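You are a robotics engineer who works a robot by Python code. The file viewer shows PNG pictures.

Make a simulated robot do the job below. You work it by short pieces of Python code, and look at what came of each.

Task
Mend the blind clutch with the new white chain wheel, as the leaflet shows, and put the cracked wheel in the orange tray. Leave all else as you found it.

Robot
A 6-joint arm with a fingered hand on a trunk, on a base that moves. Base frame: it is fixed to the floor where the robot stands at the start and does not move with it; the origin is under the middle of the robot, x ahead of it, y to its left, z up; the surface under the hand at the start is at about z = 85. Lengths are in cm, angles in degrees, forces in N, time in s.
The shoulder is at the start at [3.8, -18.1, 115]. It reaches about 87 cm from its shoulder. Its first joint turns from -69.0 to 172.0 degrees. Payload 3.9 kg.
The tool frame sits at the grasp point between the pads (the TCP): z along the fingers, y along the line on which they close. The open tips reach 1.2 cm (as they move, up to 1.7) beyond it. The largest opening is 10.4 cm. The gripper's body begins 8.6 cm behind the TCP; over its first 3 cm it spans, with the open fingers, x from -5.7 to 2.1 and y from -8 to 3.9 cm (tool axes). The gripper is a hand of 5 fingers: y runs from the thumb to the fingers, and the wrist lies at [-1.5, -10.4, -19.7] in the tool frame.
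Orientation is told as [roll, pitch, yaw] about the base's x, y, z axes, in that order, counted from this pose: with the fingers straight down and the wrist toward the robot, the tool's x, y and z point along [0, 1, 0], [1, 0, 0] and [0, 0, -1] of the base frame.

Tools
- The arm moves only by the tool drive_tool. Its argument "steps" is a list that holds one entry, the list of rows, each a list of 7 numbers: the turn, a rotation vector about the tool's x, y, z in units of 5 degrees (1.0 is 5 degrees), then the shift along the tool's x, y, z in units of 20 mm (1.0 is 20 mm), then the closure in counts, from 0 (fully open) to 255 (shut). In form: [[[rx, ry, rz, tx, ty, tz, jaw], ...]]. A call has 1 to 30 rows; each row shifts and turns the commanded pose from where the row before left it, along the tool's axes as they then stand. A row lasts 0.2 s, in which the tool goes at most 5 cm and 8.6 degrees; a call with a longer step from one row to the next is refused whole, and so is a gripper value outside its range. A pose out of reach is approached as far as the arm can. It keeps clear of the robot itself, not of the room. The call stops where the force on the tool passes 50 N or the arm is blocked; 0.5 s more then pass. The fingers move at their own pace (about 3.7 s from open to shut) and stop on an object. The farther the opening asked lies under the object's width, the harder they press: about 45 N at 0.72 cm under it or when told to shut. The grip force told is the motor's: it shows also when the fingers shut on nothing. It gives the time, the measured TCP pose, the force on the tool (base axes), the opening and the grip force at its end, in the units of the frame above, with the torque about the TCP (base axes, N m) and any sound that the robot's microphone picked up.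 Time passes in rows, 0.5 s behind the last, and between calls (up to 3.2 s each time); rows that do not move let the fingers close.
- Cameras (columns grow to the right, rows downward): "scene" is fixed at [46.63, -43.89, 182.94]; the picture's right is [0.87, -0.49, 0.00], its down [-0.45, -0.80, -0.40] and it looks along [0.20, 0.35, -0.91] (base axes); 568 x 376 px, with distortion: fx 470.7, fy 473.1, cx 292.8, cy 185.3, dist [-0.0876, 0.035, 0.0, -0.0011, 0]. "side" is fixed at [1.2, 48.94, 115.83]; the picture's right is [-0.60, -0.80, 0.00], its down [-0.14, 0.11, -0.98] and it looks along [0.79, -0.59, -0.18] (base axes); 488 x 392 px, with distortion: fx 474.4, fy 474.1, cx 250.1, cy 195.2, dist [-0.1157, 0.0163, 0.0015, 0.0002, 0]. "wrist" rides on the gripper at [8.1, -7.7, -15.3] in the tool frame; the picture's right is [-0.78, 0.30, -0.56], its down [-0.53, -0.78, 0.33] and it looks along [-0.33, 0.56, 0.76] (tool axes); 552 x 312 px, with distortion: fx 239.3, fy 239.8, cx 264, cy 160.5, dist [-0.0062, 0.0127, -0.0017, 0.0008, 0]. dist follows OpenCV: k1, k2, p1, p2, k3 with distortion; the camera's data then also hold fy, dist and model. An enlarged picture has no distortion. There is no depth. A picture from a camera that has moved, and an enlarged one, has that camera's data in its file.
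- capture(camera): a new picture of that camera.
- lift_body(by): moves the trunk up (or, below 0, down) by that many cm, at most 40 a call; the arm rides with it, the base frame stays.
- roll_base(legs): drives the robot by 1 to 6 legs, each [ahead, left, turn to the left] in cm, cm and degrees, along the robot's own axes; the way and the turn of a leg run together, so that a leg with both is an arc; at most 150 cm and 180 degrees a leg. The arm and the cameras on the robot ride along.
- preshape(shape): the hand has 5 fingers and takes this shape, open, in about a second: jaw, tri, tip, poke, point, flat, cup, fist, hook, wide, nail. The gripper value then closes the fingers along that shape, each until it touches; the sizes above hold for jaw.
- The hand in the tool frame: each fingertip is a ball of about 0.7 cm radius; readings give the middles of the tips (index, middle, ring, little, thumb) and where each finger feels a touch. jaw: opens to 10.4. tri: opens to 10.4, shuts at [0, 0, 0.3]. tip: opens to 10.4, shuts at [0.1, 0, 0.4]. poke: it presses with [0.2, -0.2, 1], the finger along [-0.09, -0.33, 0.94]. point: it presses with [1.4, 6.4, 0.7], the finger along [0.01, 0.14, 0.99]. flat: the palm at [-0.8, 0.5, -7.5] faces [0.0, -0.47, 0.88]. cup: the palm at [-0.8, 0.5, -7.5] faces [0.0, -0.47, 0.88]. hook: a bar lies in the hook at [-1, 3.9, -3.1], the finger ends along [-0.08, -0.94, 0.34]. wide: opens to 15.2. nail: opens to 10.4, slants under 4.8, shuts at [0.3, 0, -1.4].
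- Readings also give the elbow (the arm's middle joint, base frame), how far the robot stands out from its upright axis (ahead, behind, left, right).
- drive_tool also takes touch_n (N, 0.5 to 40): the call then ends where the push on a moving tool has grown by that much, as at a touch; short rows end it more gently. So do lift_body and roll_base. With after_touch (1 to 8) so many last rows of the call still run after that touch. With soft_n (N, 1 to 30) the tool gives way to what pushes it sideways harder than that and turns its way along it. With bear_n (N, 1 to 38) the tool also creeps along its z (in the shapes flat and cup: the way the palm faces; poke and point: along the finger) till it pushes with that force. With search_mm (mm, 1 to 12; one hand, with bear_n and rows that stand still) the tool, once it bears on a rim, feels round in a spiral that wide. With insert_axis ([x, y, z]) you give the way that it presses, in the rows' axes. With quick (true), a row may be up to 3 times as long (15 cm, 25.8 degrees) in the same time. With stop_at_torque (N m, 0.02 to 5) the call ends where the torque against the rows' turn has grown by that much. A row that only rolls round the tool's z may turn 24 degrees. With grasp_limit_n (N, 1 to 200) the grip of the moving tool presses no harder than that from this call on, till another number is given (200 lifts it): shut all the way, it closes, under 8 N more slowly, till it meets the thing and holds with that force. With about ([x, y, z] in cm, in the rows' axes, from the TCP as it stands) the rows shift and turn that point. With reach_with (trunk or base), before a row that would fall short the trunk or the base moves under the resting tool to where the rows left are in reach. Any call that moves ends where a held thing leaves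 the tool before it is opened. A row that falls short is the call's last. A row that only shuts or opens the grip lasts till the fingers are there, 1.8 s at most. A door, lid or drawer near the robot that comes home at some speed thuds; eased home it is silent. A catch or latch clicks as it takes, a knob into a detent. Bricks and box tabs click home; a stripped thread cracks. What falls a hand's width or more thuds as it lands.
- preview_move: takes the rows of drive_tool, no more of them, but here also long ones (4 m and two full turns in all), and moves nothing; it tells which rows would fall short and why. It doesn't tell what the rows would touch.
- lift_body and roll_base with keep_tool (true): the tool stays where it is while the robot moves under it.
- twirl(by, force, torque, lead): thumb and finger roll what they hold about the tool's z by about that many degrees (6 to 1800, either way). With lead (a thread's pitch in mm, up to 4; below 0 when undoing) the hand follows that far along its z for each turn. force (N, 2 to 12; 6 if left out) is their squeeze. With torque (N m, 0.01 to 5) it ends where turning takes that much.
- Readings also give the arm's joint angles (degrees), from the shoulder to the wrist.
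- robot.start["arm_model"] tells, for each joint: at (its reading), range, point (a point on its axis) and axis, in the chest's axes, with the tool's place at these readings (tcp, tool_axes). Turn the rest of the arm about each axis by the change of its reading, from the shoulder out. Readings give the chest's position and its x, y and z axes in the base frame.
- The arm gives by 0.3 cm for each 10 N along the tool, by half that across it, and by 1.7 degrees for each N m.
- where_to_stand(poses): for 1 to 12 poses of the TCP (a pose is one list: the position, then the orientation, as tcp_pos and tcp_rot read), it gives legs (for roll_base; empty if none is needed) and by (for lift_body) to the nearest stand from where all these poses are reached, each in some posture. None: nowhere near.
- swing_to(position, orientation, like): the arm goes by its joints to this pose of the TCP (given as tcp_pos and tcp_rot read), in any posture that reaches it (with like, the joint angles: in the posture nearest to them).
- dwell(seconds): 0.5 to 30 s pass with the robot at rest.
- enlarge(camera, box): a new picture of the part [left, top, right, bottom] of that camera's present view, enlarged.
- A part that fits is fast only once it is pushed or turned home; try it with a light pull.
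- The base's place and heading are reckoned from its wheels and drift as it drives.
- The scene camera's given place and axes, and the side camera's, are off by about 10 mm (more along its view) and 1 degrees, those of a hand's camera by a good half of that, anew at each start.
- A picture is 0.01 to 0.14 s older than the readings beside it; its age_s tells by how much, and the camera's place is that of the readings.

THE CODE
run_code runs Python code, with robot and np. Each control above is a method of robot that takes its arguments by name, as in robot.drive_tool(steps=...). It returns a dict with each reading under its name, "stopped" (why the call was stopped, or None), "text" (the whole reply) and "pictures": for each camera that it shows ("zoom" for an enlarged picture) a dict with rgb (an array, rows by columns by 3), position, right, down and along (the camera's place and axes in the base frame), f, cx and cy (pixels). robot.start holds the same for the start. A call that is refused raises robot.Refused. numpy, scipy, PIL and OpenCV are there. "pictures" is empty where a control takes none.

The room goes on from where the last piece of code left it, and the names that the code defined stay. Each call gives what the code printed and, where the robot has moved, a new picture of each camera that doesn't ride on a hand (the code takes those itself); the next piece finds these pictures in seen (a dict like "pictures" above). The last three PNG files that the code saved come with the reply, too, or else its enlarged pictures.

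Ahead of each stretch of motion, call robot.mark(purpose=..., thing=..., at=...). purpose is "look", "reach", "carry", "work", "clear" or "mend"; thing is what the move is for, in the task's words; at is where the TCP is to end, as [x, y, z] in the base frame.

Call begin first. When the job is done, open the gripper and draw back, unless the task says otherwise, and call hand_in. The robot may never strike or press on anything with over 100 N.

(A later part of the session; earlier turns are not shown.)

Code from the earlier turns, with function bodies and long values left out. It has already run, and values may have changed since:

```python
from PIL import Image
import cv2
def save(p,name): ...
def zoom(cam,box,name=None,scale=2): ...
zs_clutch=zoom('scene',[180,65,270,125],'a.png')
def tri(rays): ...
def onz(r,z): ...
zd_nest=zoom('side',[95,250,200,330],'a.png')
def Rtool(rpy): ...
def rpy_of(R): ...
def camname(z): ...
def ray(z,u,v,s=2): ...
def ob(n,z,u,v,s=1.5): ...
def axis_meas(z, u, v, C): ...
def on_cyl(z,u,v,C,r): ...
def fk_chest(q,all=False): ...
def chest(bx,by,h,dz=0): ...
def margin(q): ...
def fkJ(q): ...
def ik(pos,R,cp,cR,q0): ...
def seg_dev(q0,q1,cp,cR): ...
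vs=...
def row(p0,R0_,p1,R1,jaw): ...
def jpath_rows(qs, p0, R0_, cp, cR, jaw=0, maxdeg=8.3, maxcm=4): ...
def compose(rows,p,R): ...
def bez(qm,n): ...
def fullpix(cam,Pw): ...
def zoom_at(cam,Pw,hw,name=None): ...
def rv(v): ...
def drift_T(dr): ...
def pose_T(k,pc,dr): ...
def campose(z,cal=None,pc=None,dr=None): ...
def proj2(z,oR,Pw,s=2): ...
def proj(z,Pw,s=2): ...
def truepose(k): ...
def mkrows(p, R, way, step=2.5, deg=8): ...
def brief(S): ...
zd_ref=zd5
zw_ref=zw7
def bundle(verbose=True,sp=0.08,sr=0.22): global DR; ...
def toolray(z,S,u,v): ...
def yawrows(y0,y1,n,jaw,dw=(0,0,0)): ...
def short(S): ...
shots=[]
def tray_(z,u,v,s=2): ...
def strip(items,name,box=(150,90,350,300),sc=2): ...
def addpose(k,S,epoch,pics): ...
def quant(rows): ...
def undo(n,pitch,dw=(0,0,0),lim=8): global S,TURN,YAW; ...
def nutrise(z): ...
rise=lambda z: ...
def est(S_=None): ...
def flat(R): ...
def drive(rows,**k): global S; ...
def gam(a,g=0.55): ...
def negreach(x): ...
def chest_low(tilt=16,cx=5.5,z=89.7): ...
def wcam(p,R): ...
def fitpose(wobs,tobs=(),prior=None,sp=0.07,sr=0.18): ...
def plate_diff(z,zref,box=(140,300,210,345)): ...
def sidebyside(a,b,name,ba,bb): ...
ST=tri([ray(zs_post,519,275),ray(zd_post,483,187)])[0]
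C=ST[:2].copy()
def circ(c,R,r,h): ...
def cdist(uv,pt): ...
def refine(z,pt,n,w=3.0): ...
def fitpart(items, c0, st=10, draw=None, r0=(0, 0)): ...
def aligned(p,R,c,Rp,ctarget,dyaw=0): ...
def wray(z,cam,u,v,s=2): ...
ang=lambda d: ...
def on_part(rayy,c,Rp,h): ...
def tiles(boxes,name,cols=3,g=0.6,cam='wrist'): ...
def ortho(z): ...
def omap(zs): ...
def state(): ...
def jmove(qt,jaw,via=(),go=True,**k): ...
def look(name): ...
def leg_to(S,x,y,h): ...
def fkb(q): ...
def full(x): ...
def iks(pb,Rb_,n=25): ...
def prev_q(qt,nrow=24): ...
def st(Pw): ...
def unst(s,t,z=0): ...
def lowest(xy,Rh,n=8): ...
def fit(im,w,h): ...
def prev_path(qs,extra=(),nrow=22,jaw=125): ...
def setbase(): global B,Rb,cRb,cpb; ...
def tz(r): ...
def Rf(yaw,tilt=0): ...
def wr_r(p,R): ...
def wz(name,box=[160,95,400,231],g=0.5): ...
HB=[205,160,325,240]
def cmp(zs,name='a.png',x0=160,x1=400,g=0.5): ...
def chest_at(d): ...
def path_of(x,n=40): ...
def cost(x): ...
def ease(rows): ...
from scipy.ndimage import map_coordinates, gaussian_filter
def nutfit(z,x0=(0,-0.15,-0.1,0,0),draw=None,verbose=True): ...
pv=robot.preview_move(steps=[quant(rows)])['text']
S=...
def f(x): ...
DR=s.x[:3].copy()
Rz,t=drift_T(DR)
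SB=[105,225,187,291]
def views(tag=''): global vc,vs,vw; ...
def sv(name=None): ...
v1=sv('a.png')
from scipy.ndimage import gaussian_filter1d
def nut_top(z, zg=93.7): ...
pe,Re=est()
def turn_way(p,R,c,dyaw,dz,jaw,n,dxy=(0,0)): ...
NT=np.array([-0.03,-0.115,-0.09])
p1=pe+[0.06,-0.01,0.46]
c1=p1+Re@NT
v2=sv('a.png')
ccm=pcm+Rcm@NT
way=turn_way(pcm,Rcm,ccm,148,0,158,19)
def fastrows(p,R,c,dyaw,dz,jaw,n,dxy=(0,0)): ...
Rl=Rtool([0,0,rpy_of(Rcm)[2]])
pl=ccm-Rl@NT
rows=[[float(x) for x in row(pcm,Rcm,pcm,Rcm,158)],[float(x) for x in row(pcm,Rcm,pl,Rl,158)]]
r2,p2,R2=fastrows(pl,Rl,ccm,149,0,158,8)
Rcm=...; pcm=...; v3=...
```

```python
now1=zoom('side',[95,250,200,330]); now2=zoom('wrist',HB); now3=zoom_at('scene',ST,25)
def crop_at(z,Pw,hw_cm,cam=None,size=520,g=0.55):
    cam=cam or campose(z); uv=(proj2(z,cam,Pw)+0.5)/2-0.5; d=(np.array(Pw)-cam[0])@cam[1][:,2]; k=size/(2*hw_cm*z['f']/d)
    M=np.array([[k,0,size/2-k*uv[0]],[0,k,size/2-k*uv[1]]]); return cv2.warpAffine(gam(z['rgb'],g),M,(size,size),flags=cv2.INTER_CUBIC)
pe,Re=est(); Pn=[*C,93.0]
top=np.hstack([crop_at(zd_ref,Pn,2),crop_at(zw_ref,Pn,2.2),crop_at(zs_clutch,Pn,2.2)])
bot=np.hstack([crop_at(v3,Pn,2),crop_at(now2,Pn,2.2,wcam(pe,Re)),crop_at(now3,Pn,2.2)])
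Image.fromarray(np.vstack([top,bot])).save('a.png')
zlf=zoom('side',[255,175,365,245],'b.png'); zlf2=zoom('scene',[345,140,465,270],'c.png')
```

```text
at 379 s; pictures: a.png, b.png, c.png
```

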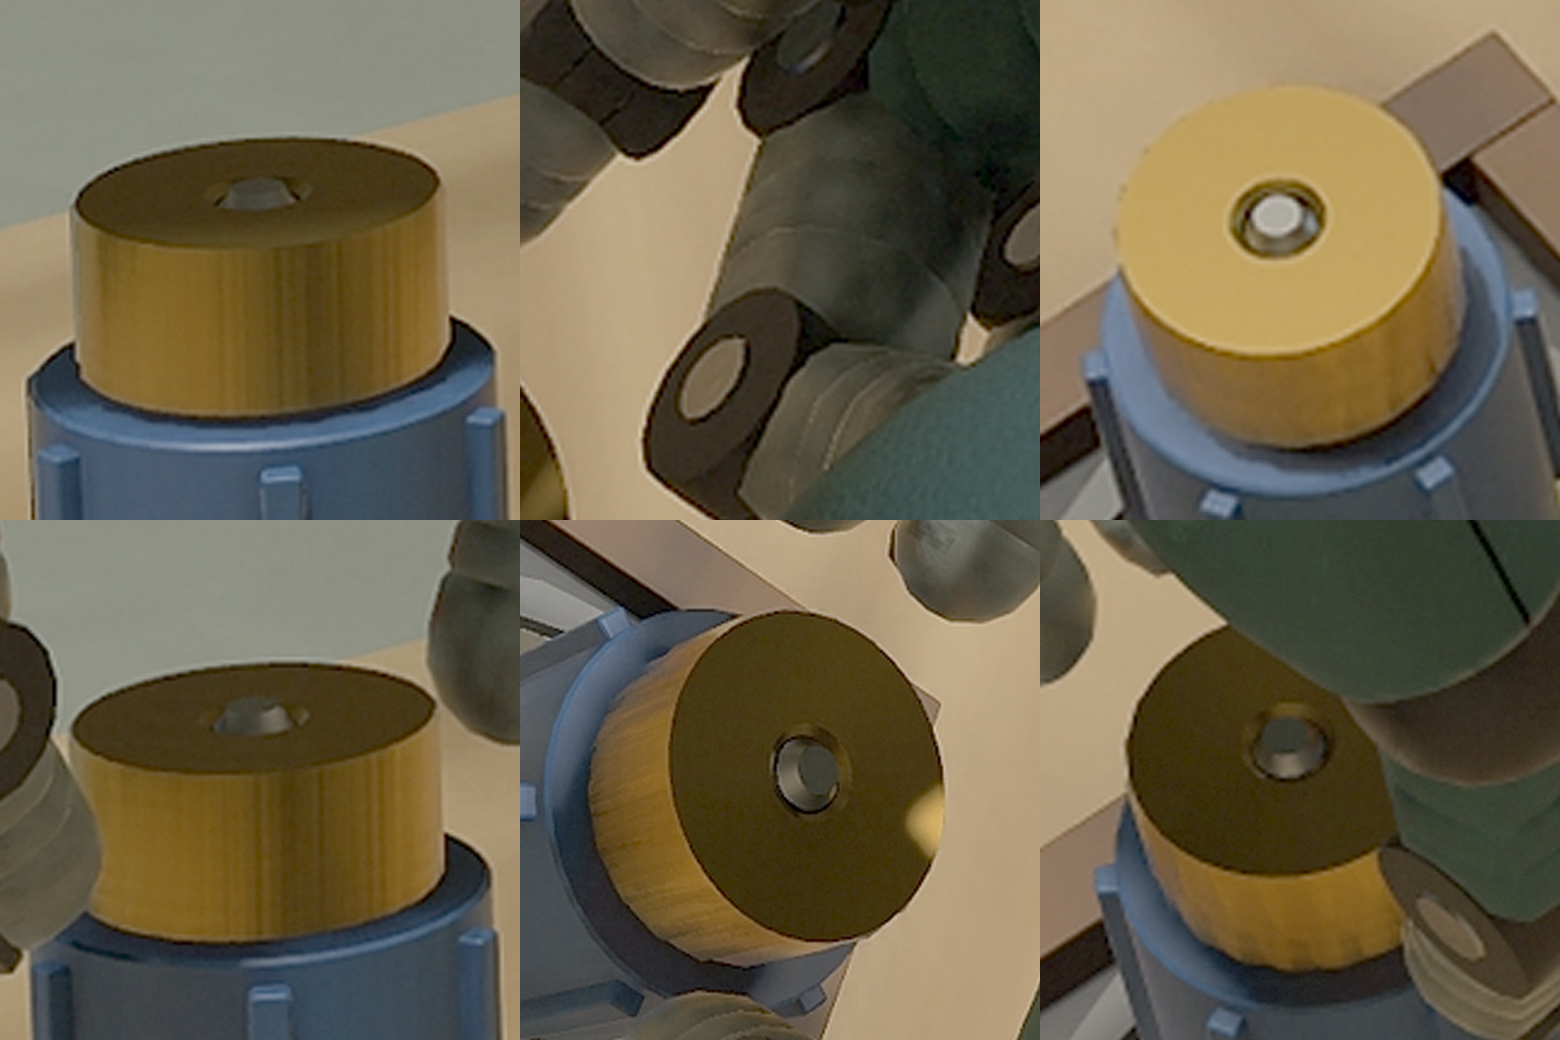

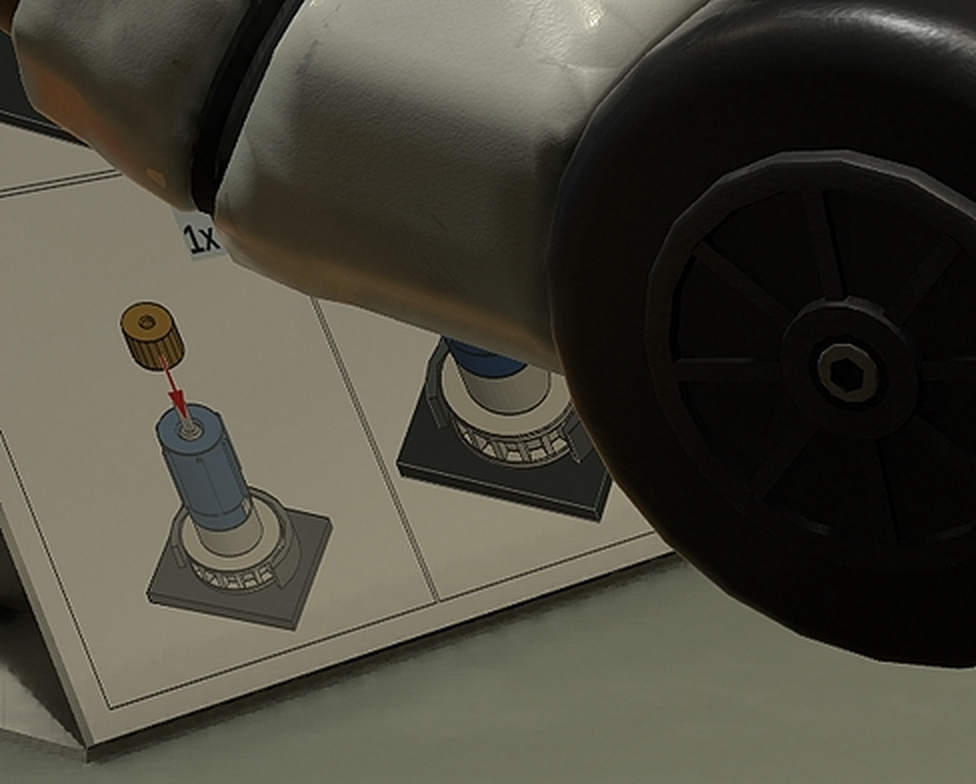

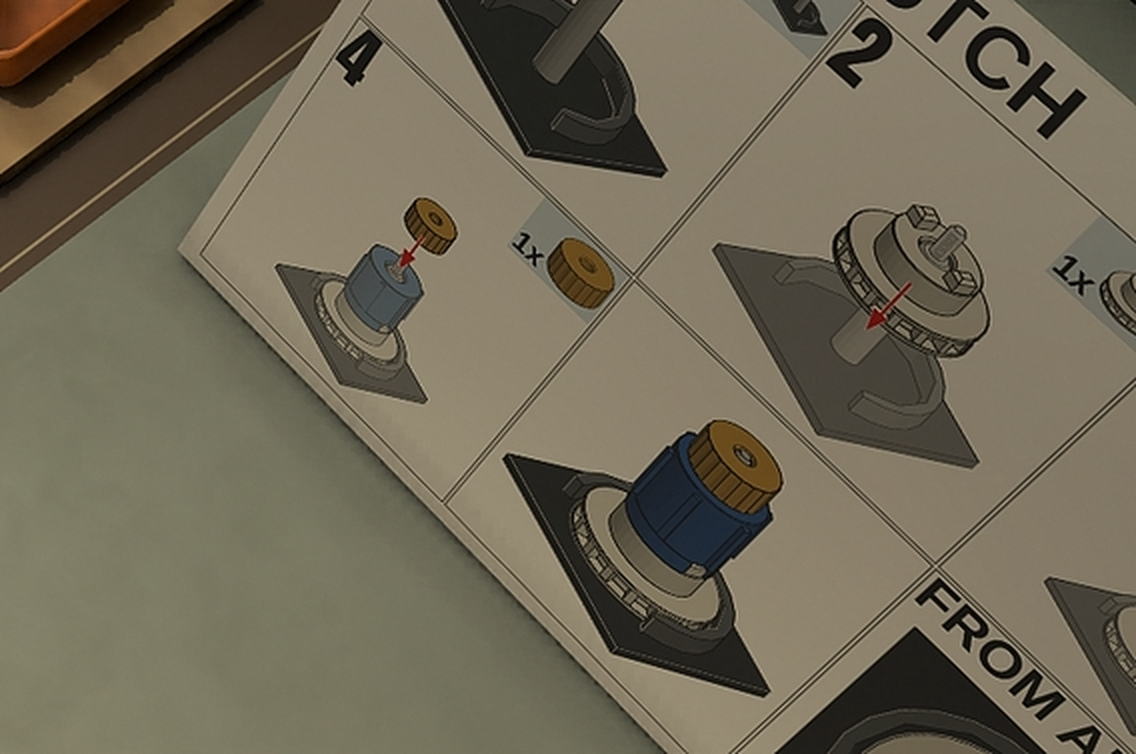

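```python
def unwrap(z,top,cxy=None,r=1.385,cam=None,hs=(0.25,1.1),span=70):
    cam=cam or campose(z); cxy=C if cxy is None else cxy; o=cam[0]; a0=np.degrees(np.arctan2(o[1]-cxy[1],o[0]-cxy[0])); an=np.radians(round(a0)+np.arange(-span,span,0.25)); H=np.linspace(top-hs[0],top-hs[1],40)
    Pw=np.stack([cxy[0]+r*np.cos(an)[None,:]+0*H[:,None],cxy[1]+r*np.sin(an)[None,:]+0*H[:,None],H[:,None]+0*an[None,:]],-1); uv=(proj2(z,cam,Pw)+0.5)/2-0.5
    return np.stack([map_coordinates(z['rgb'][...,c].astype(float),[uv[...,1],uv[...,0]],order=3) for c in range(3)],-1)
items=[('ref',zd_ref,93.545)]+[(str(t),z,nut_top(z,93.9)) for t,z in shots]+[('vs',vs,93.8),('v1',v1,93.5),('v2',v2,93.83),('v3',v3,93.5)]
rows_=[];UW={}
for nm,z,top_ in items:
    U=unwrap(z,top_); L=np.log(U[...,0]+U[...,1]+6); m=((U[...,0]-U[...,2])/(U[...,0]+3)>0.6); pr=L.mean(0); hp=pr-gaussian_filter1d(pr,20); ok=m.mean(0)>0.95; UW[nm]=(pr,ok)
    im=np.clip(128+900*(L-gaussian_filter1d(L,20,axis=1)),0,255).astype(np.uint8); im=cv2.blur(im,(1,9)); im[:,~ok]=0; im=cv2.resize(im,(1400,56)); cv2.putText(im,nm,(5,40),0,1,255,2); rows_.append(im); rows_.append(np.zeros((4,1400),np.uint8))
Image.fromarray(np.vstack(rows_)).save('a.png')
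```

```text
at 379 s; pictures: a.png
```

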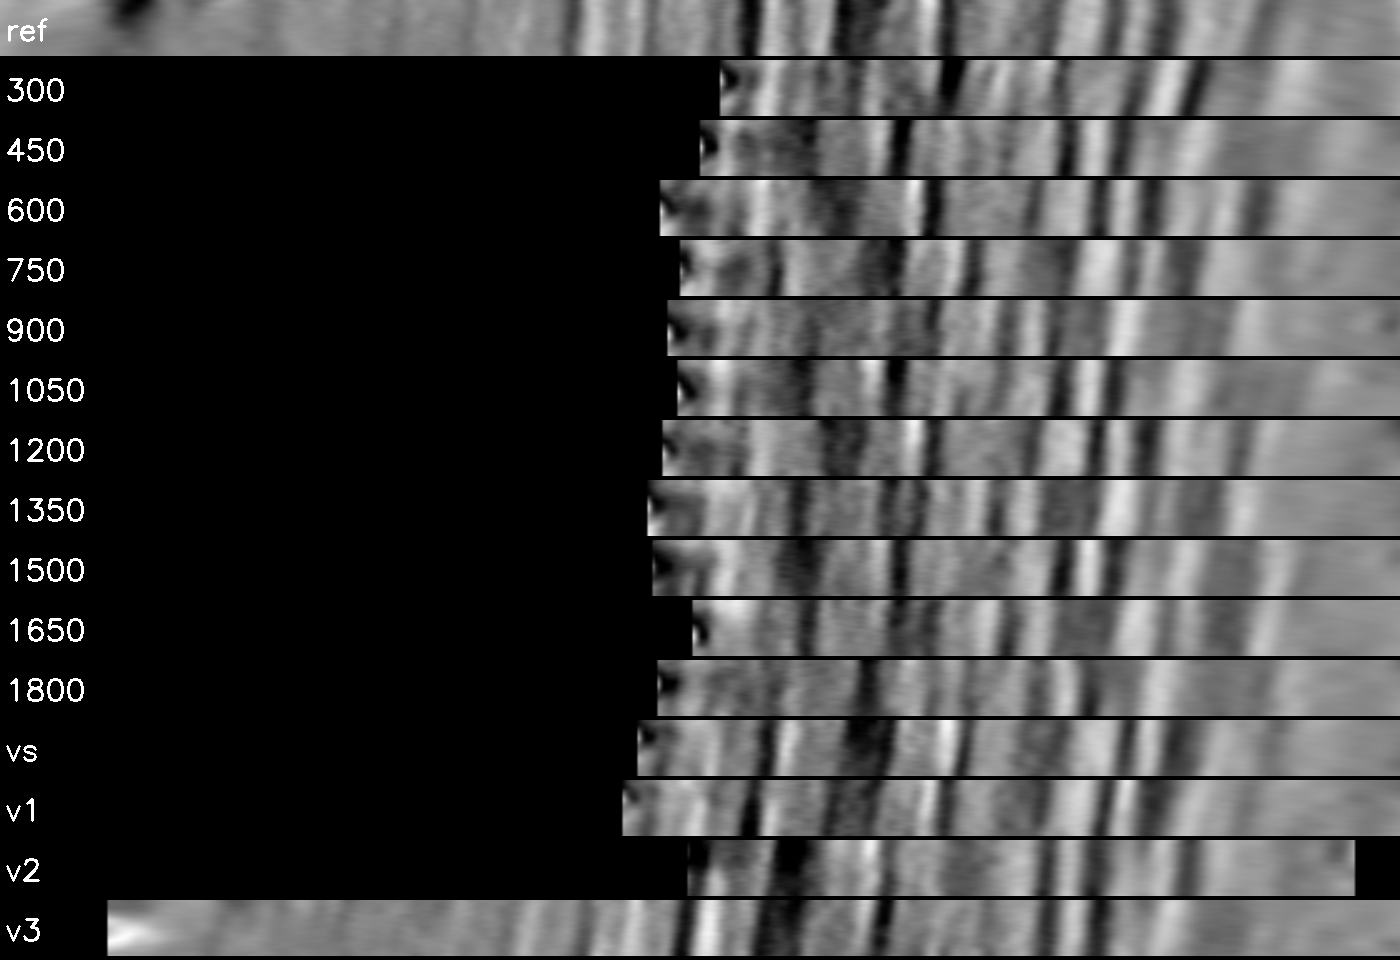

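```python
dz=93.47-(pcm[2]-0.06)
p1=pcm+[-0.06,0.01,dz]; ccm=p1+Rcm@NT
rows=mkrows(pcm,Rcm,[(p1,None,158,0.2)])+[[0,0,0,0,0,0,255]]
drive(rows,grasp_limit_n=9); print(S['stopped'])
r2,p2,R2=fastrows(p1,Rcm,ccm,-148,0,255,12)
drive(r2,bear_n=4); print(S['stopped']); v4=sv(); print(nut_top(v4,93.6))
drive([[0,0,0,0,0,-0.05,255]]*4+[[0,0,0,0,0,0,255]]*3); print(S['stopped']); v5=sv(); print(nut_top(v5,93.7))
Image.fromarray(np.hstack([fit(gam(z['rgb'],0.6),732,588) for z in (v4,v5)])).save('a.png')
```

```text
clock: 382.1
tcp_pos: [67.02, 24.39, 93.49]
tcp_rot: [0.1, -0.1, 105.4]
ft_force: [0.1, 0.4, -0.3]
moment: [0.01, -0.03, 0.0]
width: 1.87
gripper_force: 9.0
fingertips: [[0.91, 1.49, 0.46], [-0.88, 1.57, 0.3], [-2.44, -0.58, -6.53], [-3.67, -0.6, -7.0], [-0.01, -2.01, 0.26]]
touch: [[0.58, 1.18, 0.35], [-0.68, 1.03, 0.37], -, -, [-0.02, -1.4, 0.27]]
joint angles: [35.3, 19.2, 0.0, 81.8, 54.7, -103.5, -62.9]
joints allow a turn about the tool's z of: [180.0, -20.0]
None
clock: 385.0
tcp_pos: [67.21, 24.03, 93.37]
tcp_rot: [0.3, -0.2, -42.8]
ft_force: [-2.8, 0.7, 4.2]
moment: [0.03, -0.01, 0.02]
width: 1.88
gripper_force: 8.7
fingertips: [[1.01, 1.39, 0.42], [-0.93, 1.46, 0.27], [-2.48, -0.4, -6.62], [-3.67, -0.6, -7.0], [0.02, -1.96, 0.29]]
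touch: [[0.72, 1.1, 0.35], [-0.67, 1.08, 0.23], -, -, [-0.02, -1.45, 0.29]]
joint angles: [30.2, -9.0, 0.0, 79.3, -44.6, -97.1, 68.4]
joints allow a turn about the tool's z of: [40.0, -170.0]
None
93.525
clock: 386.5
tcp_pos: [67.21, 24.13, 93.37]
tcp_rot: [0.0, 0.0, -42.6]
ft_force: [-1.0, -1.2, -0.2]
mean force: [-0.95, 0.29, 0.62]
moment: [0.02, 0.0, -0.04]
width: 1.9
gripper_force: 9.2
fingertips: [[0.92, 1.46, 0.4], [-0.88, 1.6, 0.28], [-2.48, -0.4, -6.62], [-3.67, -0.6, -7.0], [0.02, -1.96, 0.29]]
touch: [[0.76, 1.08, 0.43], [-0.52, 1.14, 0.23], -, -, [-0.02, -1.49, 0.3]]
joint angles: [30.5, -9.0, 0.0, 79.2, -44.5, -97.5, 67.9]
joints allow a turn about the tool's z of: [40.0, -170.0]
None
93.535
at 387 s; pictures: scene, side, a.png
```

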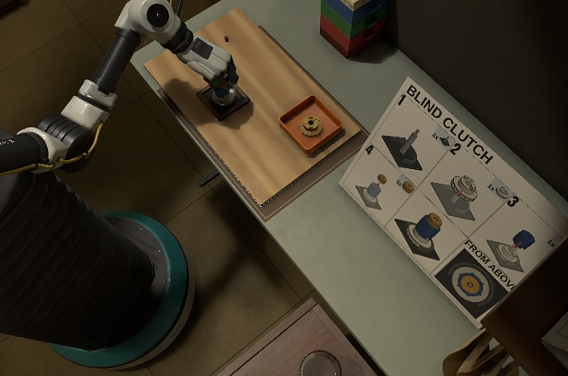

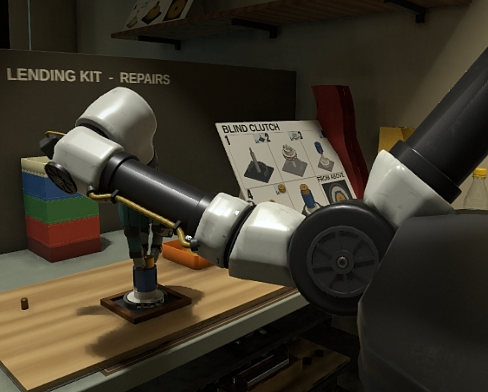

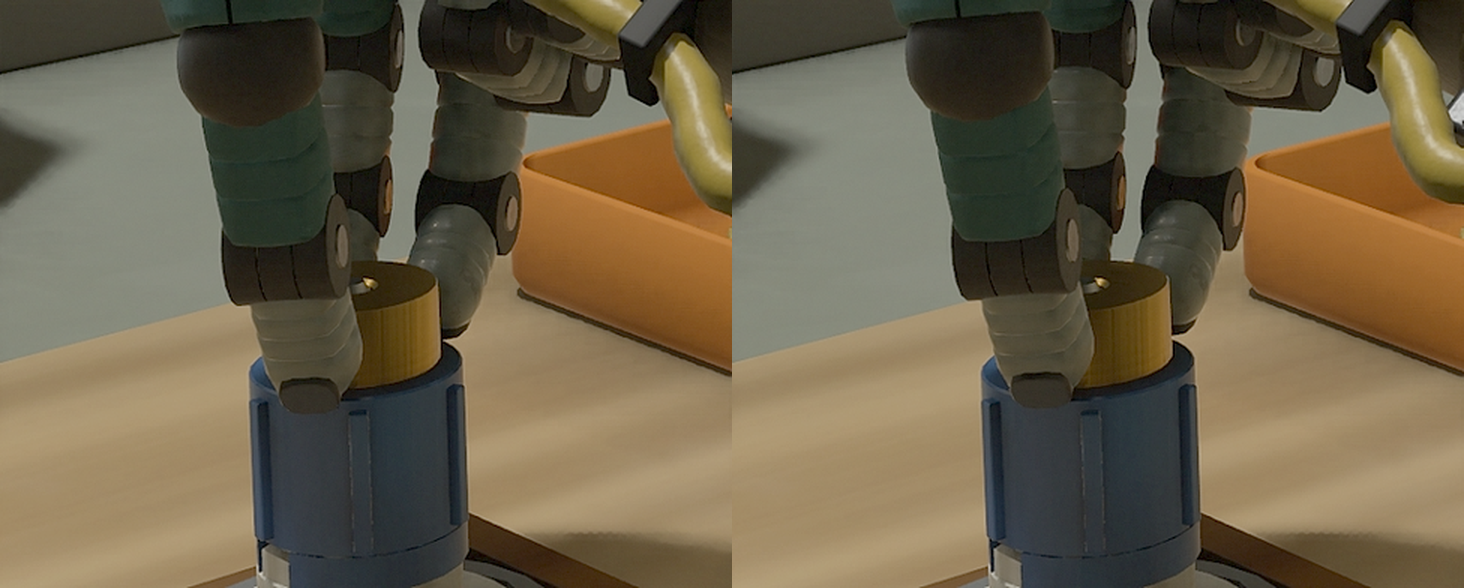

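```python
drive([[0,0,0,0,0,-0.06,255]]*3+[[0,0,0,0,0,0,255]]*2); print(S['stopped']); v6=sv(); print(nut_top(v6,93.7))
Image.fromarray(np.hstack([fit(gam(z['rgb'],0.6),732,588) for z in (v5,v6)])).save('a.png')
zhand=zoom('side',[85,170,215,275],'b.png'); zhand2=zoom_at('scene',[*C,100],55,'c.png')
```

```text
clock: 387.6
tcp_pos: [67.18, 24.22, 93.73]
tcp_rot: [0.0, 0.0, -42.6]
ft_force: [0.0, 0.6, -0.6]
mean force: [-0.38, 0.48, 0.03]
moment: [0.0, 0.01, 0.02]
width: 1.9
gripper_force: 9.1
fingertips: [[0.92, 1.54, 0.38], [-0.88, 1.6, 0.28], [-2.48, -0.4, -6.62], [-3.67, -0.6, -7.0], [0.02, -1.96, 0.29]]
touch: [[0.69, 1.05, 0.38], [-0.62, 1.13, 0.25], -, -, [0.07, -1.5, 0.28]]
joint angles: [30.7, -9.1, 0.0, 79.6, -44.6, -97.9, 67.5]
joints allow a turn about the tool's z of: [40.0, -170.0]
None
93.545
at 388 s; pictures: scene, side, a.png, b.png, c.png
```

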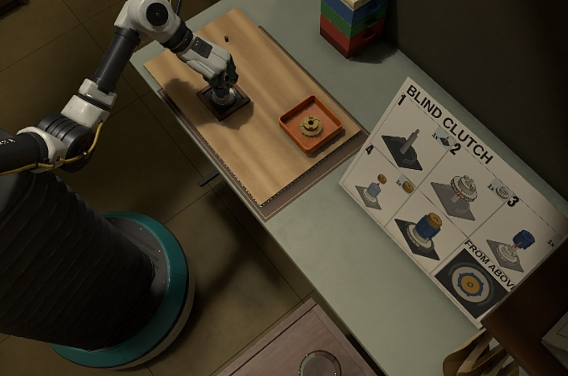

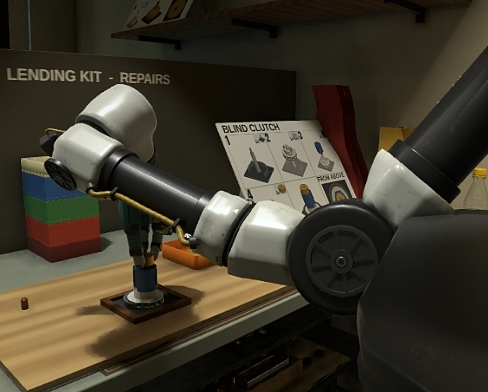

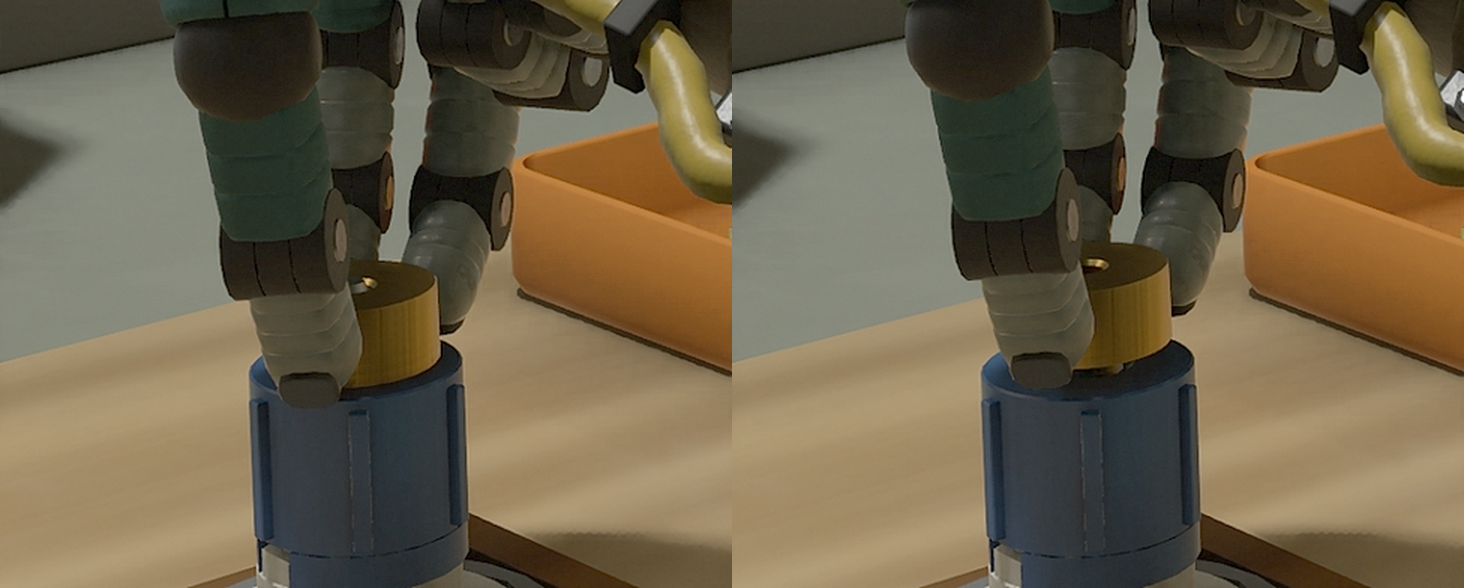

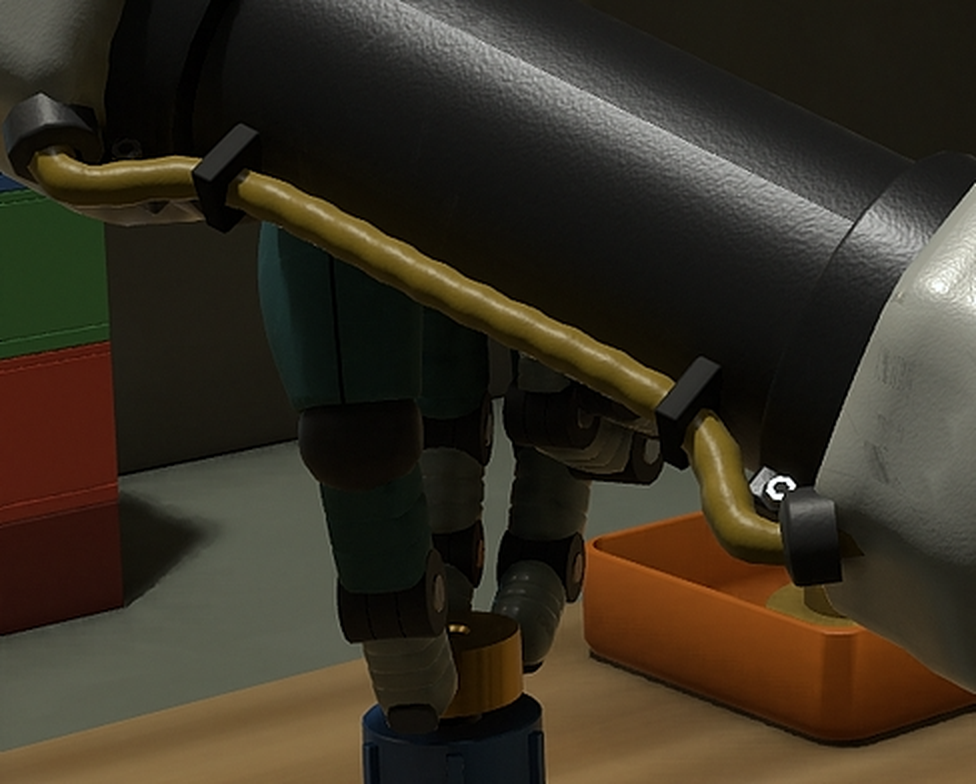

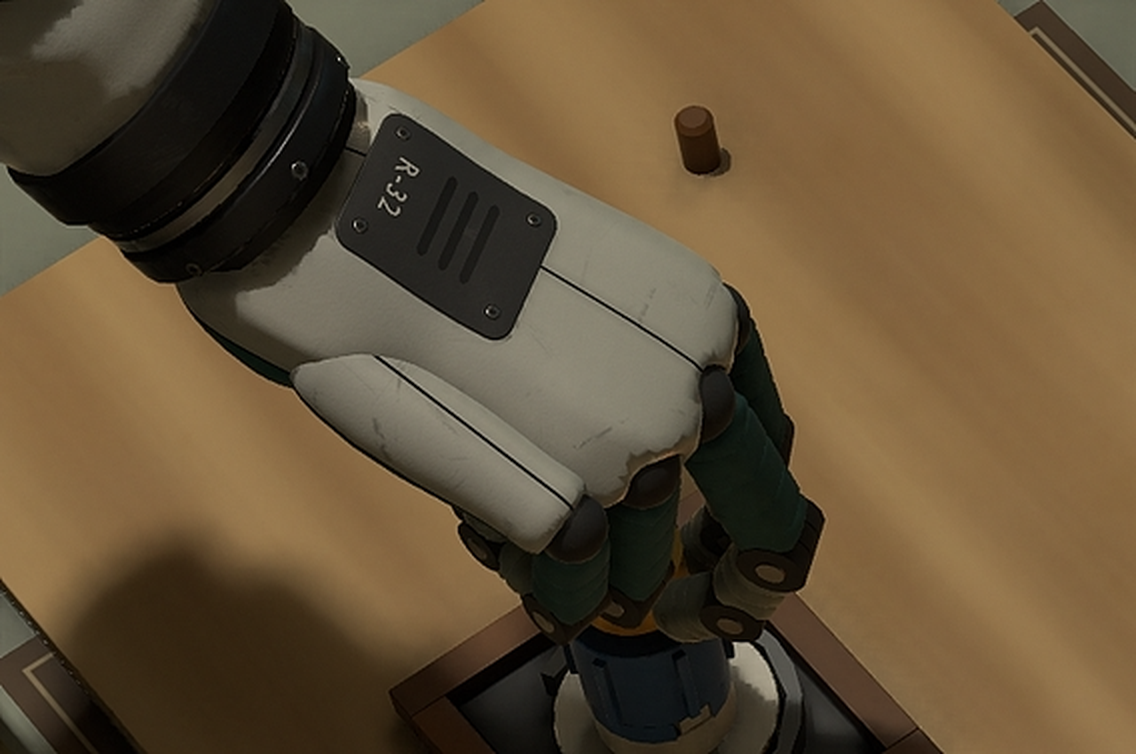

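```python
p,R,cp,cR,qn=state(); Rz,t=drift_T(DR); PT=np.array([0.1,0,0.38])
def Rh(yaw,beta): return Rtool([0,0,yaw])@rv([0,-beta,0])
def ikw(pw,Rw,q): return ik(Rz.T@(np.array(pw)-t),Rz.T@Rw,cp,cR,q)
def fkw(q):
    a,Rt,J,pts=fkJ(q); return Rz@(cp+cR@a)+t,(cp+pts@cR.T)@Rz.T+t
def sweep(c,yaw):
    q=np.array([20,6,0,102,4,-85,3.])
    for y in np.linspace(27,yaw,6): q,e=ikw(c-Rh(y,0)@PT,Rh(y,0),q)
    out=[]
    for sg in (-1,1):
        qq=q.copy(); last=None
        for b_ in range(0,75,5):
            q2,e=ikw(c-Rh(yaw,sg*b_)@PT,Rh(yaw,sg*b_),qq)
            if e>0.1 or margin(q2).min()<3 or abs(q2[5])<12: break
            qq=q2; last=(sg*b_,qq.round(0).astype(int).tolist(),'elb',fkw(qq)[1][2].round(0).astype(int).tolist())
        out.append(last)
    return out
for nm,c in (('stud',np.array([*C,94.5])),('rim',np.array([74.5,26,87.6]))):
    for yaw in range(-60,121,15): print(nm,yaw,sweep(c,yaw))
sc=seen['scene']
for uv in [(143,66),(236,9),(361,130),(262,204)]: print('board',onz(ray(zoom('scene',[0,0,568,376]),*uv,1),86.17).round(1))
```

```text
stud -60 [(-70, [-1, -8, 0, 93, -71, -40, 146], 'elb', [13, 9, 97]), (15, [46, -8, 0, 54, -45, -112, 77], 'elb', [34, 20, 108])]
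stud -45 [(-70, [-4, -2, 0, 99, -49, -30, 127], 'elb', [14, 5, 96]), (40, [61, -9, 0, 17, -49, -107, 66], 'elb', [38, 23, 116])]
stud -30 [(-70, [-5, 7, 0, 104, -14, -26, 99], 'elb', [15, 0, 96]), (50, [57, -11, 0, 19, -59, -103, 52], 'elb', [36, 23, 114])]
stud -15 [(-70, [-5, 18, 0, 107, 24, -26, 73], 'elb', [19, -5, 98]), (65, [52, -13, 0, 18, -74, -99, 40], 'elb', [34, 23, 112])]
stud 0 [(-70, [-2, 31, 0, 103, 63, -30, 45], 'elb', [24, -10, 101]), (70, [37, -15, 0, 41, -86, -88, 23], 'elb', [29, 21, 106])]
stud 15 [(-70, [7, 36, 0, 92, 93, -43, 18], 'elb', [29, -11, 103]), (70, [25, -16, 0, 61, -89, -72, 11], 'elb', [23, 19, 102])]
stud 30 [(-70, [20, 35, 0, 74, 102, -65, 3], 'elb', [33, -7, 105]), (70, [15, -17, 0, 76, -86, -56, 0], 'elb', [19, 17, 99])]
stud 45 [(-70, [38, 30, 0, 49, 98, -87, -11], 'elb', [39, -2, 108]), (70, [7, -16, 0, 88, -75, -41, -15], 'elb', [15, 15, 98])]
stud 60 [(-55, [49, 26, 0, 40, 79, -98, -25], 'elb', [42, 3, 112]), (70, [2, -13, 0, 98, -49, -31, -41], 'elb', [14, 12, 97])]
stud 75 [(-40, [54, 22, 0, 41, 66, -104, -39], 'elb', [43, 6, 113]), (70, [-1, -7, 0, 109, -12, -33, -73], 'elb', [14, 8, 97])]
stud 90 [(-30, [57, 18, 0, 39, 56, -109, -54], 'elb', [43, 8, 115]), (70, [-4, 5, 0, 115, 18, -37, -89], 'elb', [16, 1, 96])]
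stud 105 [(-10, [46, 17, 0, 66, 54, -111, -65], 'elb', [40, 7, 109]), (70, [-4, 21, 0, 115, 48, -38, -103], 'elb', [20, -7, 98])]
stud 120 [None, None]
rim -60 [None, None]
rim -45 [(-65, [18, 3, 0, 60, -66, -22, 150], 'elb', [26, 8, 99]), (0, [58, -4, 0, 18, -41, -71, 89], 'elb', [39, 20, 114])]
rim -30 [(-65, [18, 6, 0, 66, -19, -14, 100], 'elb', [27, 7, 99]), (5, [54, -4, 0, 27, -40, -70, 71], 'elb', [38, 19, 112])]
rim -15 [(-70, [19, 15, 0, 70, 52, -20, 37], 'elb', [30, 3, 100]), (15, [56, -5, 0, 23, -43, -66, 56], 'elb', [38, 20, 113])]
rim 0 [(-70, [28, 22, 0, 56, 87, -36, 3], 'elb', [35, 1, 104]), (30, [59, -6, 0, 11, -54, -61, 47], 'elb', [38, 21, 115])]
rim 15 [(-60, [44, 23, 0, 36, 83, -53, -12], 'elb', [40, 4, 109]), (45, [52, -8, 0, 18, -66, -58, 35], 'elb', [36, 21, 111])]
rim 30 [(-40, [58, 19, 0, 21, 62, -60, -25], 'elb', [44, 8, 115]), (70, [46, -7, 0, 13, -98, -55, 39], 'elb', [34, 20, 109])]
rim 45 [(-20, [57, 15, 0, 30, 44, -65, -32], 'elb', [43, 10, 114]), (70, [30, -5, 0, 42, -92, -37, 21], 'elb', [29, 15, 102])]
rim 60 [(-5, [53, 12, 0, 39, 36, -68, -44], 'elb', [41, 11, 112]), (70, [23, -2, 0, 55, -82, -21, 8], 'elb', [27, 12, 100])]
rim 75 [(0, [61, 12, 0, 25, 39, -68, -65], 'elb', [43, 12, 116]), (70, [19, -1, 0, 67, -27, -12, -51], 'elb', [25, 11, 99])]
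rim 90 [None, None]
rim 105 [None, None]
rim 120 [None, None]
board [49.2 42.9 86.2]
board [79.4 47.9 86.2]
board [88.2 -2.6 86.2]
board [58.  -7.5 86.2]
at 388 s; pictures: 707_zoom.png, 708_zoom.png, 709_zoom.png
```

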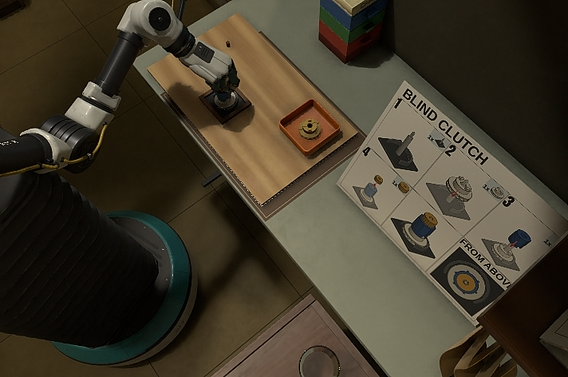

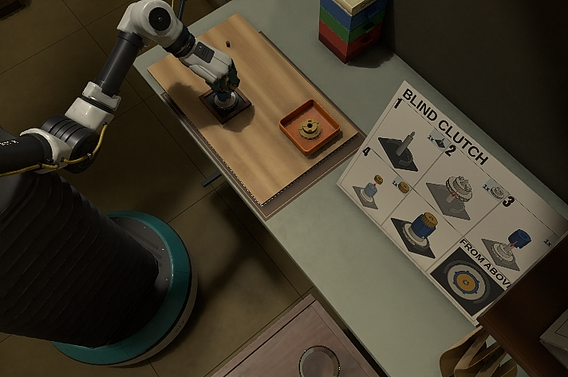

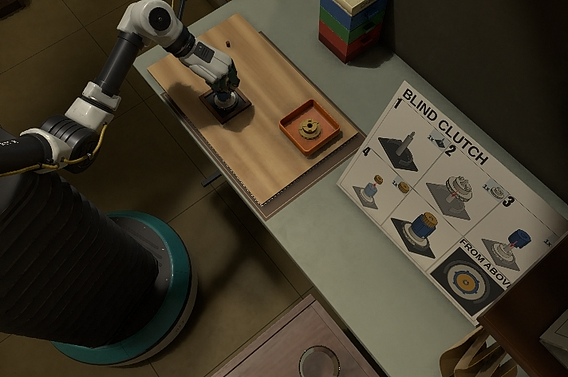

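```python
pe,Re=est(); YW=20
def pose_at(c,yaw,beta,pt=None): 
    R_=Rh(yaw,beta); return np.array(c,float)-R_@(PT if pt is None else pt),R_
cA=np.array([*C,92.9]); RA=Rh(YW,55); pre=cA-RA[:,2]*2.5+[0,0,2.0]
rows=mkrows(pe,Re,[(pe+[0,0,-0.28],None,255,0.3)])+[[0,0,0,0,0,0,150]]
rows+=mkrows(pe+[0,0,-0.28],Re,[(pe+[0,0,2.6],None,120,1.4),(*pose_at([*C,97],-10,15),80),(*pose_at(pre,YW,55),40)],deg=8.2)
pv=robot.preview_move(steps=[quant(rows)])['text']; print(len(rows),pv); assert pv.startswith('every')
robot.mark(purpose='mend',thing='brass thumb nut',at=[float(x) for x in Rz.T@(pose_at(cA,YW,55)[0]-t)])
drive(rows); print(S['stopped'])
if not S['stopped']:
    S=robot.preshape(shape='tip'); brief(S)
zl15=look('a.png')
```

```text
17 would fall short: row 12, 13, 14, 15, 16, 17 (row 12: the arm would meet the robot's body; short by 0.1 cm and 3.0 degrees; no clear posture reaches the last pose from here; it does with the base 7.1 cm ahead and 7.1 to the left; it does with the tool turned by [-3.0, 8.0, -12.0] degrees about the base axes; with reach_with the robot looks for a place from which the rows are in reach)
fingertips at the last pose, as now bent (base frame): [[67.5, 27.4, 95.7], [67.9, 26.6, 97.2], [64.3, 30.1, 102.5], [64.2, 29.7, 103.7], [64.5, 25.6, 96.5]]
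Traceback (most recent call last):
  File "code149", line 7, in <module>
    pv=robot.preview_move(steps=[quant(rows)])['text']; print(len(rows),pv); assert pv.startswith('every')
                                                                                    ~~~~~~~~~~~~~^^^^^^^^^
AssertionError
at 388 s; pictures: scene, side
```

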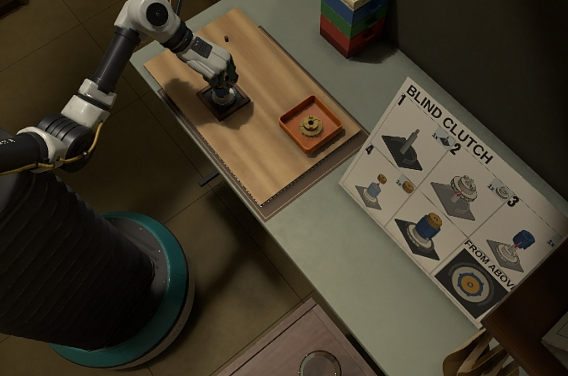

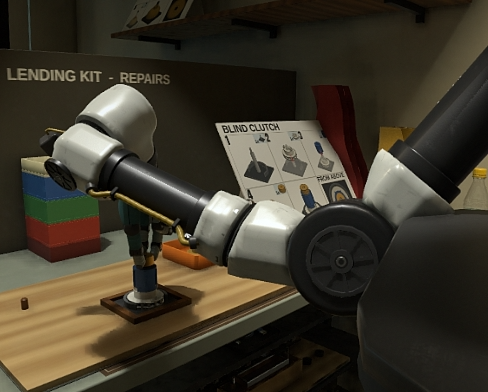

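```python
def prev_way(poses):
    rows=[];pp,Rp=pe,Re
    for a,b in poses: rows.append([float(x) for x in row(pp,Rp,a,b,120)]); pp,Rp=a,b
    return robot.preview_move(steps=[rows])['text'].split('\n')[0]
for rimxy,yr in (((74,26),20),((73.5,24),20),((73.5,24),30)):
  cB=np.array([*rimxy,87.57])
  for yd in (70,80):
    seq=[pose_at([*C,96],-46,0),pose_at([*C,97],-25,-25),pose_at([*C,97],0,-55),pose_at(cA,0,-55),pose_at([*C,96],0,-55),pose_at(cB+[-2,-1,8],10,-40),pose_at(cB+[0,0,5],yr,-20),pose_at(cB+[0,0,3],yr,10),pose_at(cB+[0,0,1],yr,35),pose_at(cB,yr,35),
         pose_at(cB,yr,10),pose_at(cB,yr,-15),pose_at(cB,yr,-35),pose_at(cB+[0,0,5],yr+5,-20),pose_at(cB+[-3,-1,8],yr+25,10),pose_at(cB+[-6,-2,8],yd-10,35),pose_at([*C,96],yd,55),pose_at(cA,yd,55)]
    print(rimxy,yr,yd,prev_way(seq)[:200])
```

```text
(74, 26) 20 70 would fall short: row 17, 18 (row 17: the arm would meet the robot's body; short by 1.0 cm and 4.0 degrees; the last pose is in reach with the trunk moved by -15.0 cm; with reach_with the robot looks 
(74, 26) 20 80 every row is in reach
(73.5, 24) 20 70 would fall short: row 17, 18 (row 17: the arm would meet the robot's body; short by 1.0 cm and 5.0 degrees; the last pose is in reach with the trunk moved by -15.0 cm; with reach_with the robot looks 
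(73.5, 24) 20 80 every row is in reach
(73.5, 24) 30 70 would fall short: row 17, 18 (row 17: the arm would meet the robot's body; short by 1.0 cm and 5.0 degrees; the last pose is in reach with the trunk moved by -15.0 cm; with reach_with the robot looks 
(73.5, 24) 30 80 every row is in reach
at 388 s; pictures: scene, side
```

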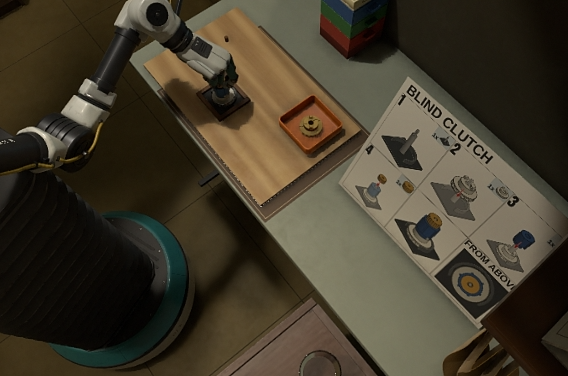

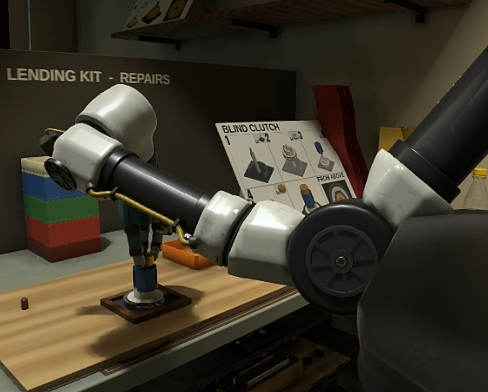

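```python
YW=0; RA=Rh(YW,-55); pre=cA-RA[:,2]*1.5+[0,0,1.8]
rows=mkrows(pe,Re,[(pe+[0,0,-0.28],None,255,0.3)])+[[0,0,0,0,0,0,150]]
rows+=mkrows(pe+[0,0,-0.28],Re,[(pe+[0,0,2.4],None,120,1.4),(*pose_at([*C,96.3],-28,-20),80),(*pose_at(pre,YW,-55),40)],deg=8.2)
pv=robot.preview_move(steps=[quant(rows)])['text']; print(len(rows),pv); assert pv.startswith('every')
robot.mark(purpose='mend',thing='brass thumb nut',at=[float(x) for x in Rz.T@(pose_at(cA,YW,-55)[0]-t)])
drive(rows); print(S['stopped'])
if not S['stopped']:
    S=robot.preshape(shape='tip'); brief(S)
    drive([[0,0,0,0,0,0,150]]*2)
zl15=look('a.png'); zt1=zoom('side',[90,195,220,300],'b.png')
```

```text
14 every row is in reach
fingertips at the last pose, as now bent (base frame): [[68.7, 23.8, 96.3], [68.8, 22.8, 94.9], [67.2, 16.1, 97.5], [67.1, 15.0, 96.8], [65.2, 23.0, 95.6]]
clock: 392.3
tcp_pos: [67.36, 22.92, 95.87]
tcp_rot: [54.9, 0.2, 3.2]
ft_force: [0.2, 0.7, 0.1]
moment: [0.0, 0.02, 0.05]
width: 8.52
gripper_force: 0.0
fingertips: [[0.87, 5.04, 0.42], [-0.9, 5.04, 0.38], [-2.51, -0.71, -5.53], [-3.7, -0.78, -6.17], [-0.03, -5.21, 0.34]]
joint angles: [0.0, 30.8, 0.0, 110.0, 42.1, -44.6, 56.3]
joints allow a turn about the tool's z of: [90.0, -30.0]
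None
clock: 393.2
tcp_pos: [67.35, 22.93, 95.87]
tcp_rot: [54.9, 0.2, 3.2]
ft_force: [-0.5, 0.4, 1.2]
moment: [-0.01, 0.02, -0.01]
width: 10.33
gripper_force: 0.1
fingertips: [[-0.06, 5.87, 0.28], [-0.9, -0.44, -4.24], [-2.51, -0.71, -5.53], [-3.7, -0.78, -6.17], [0.09, -5.94, 0.27]]
joint angles: [0.0, 30.7, 0.0, 110.0, 42.1, -44.7, 56.3]
clock: 395.0
tcp_pos: [67.35, 22.93, 95.86]
tcp_rot: [54.9, 0.2, 3.2]
ft_force: [-1.0, 0.3, -0.1]
mean force: [-0.09, -0.1, 0.09]
moment: [0.0, 0.02, -0.03]
width: 4.12
gripper_force: 0.0
fingertips: [[-0.05, 2.81, 0.31], [-0.94, -0.31, -4.72], [-2.51, -0.71, -5.53], [-3.7, -0.78, -6.17], [-0.08, -2.94, 0.26]]
joint angles: [0.0, 30.8, 0.0, 110.0, 42.1, -44.7, 56.3]
joints allow a turn about the tool's z of: [90.0, -30.0]
at 395 s; pictures: scene, side, a.png, b.png
```

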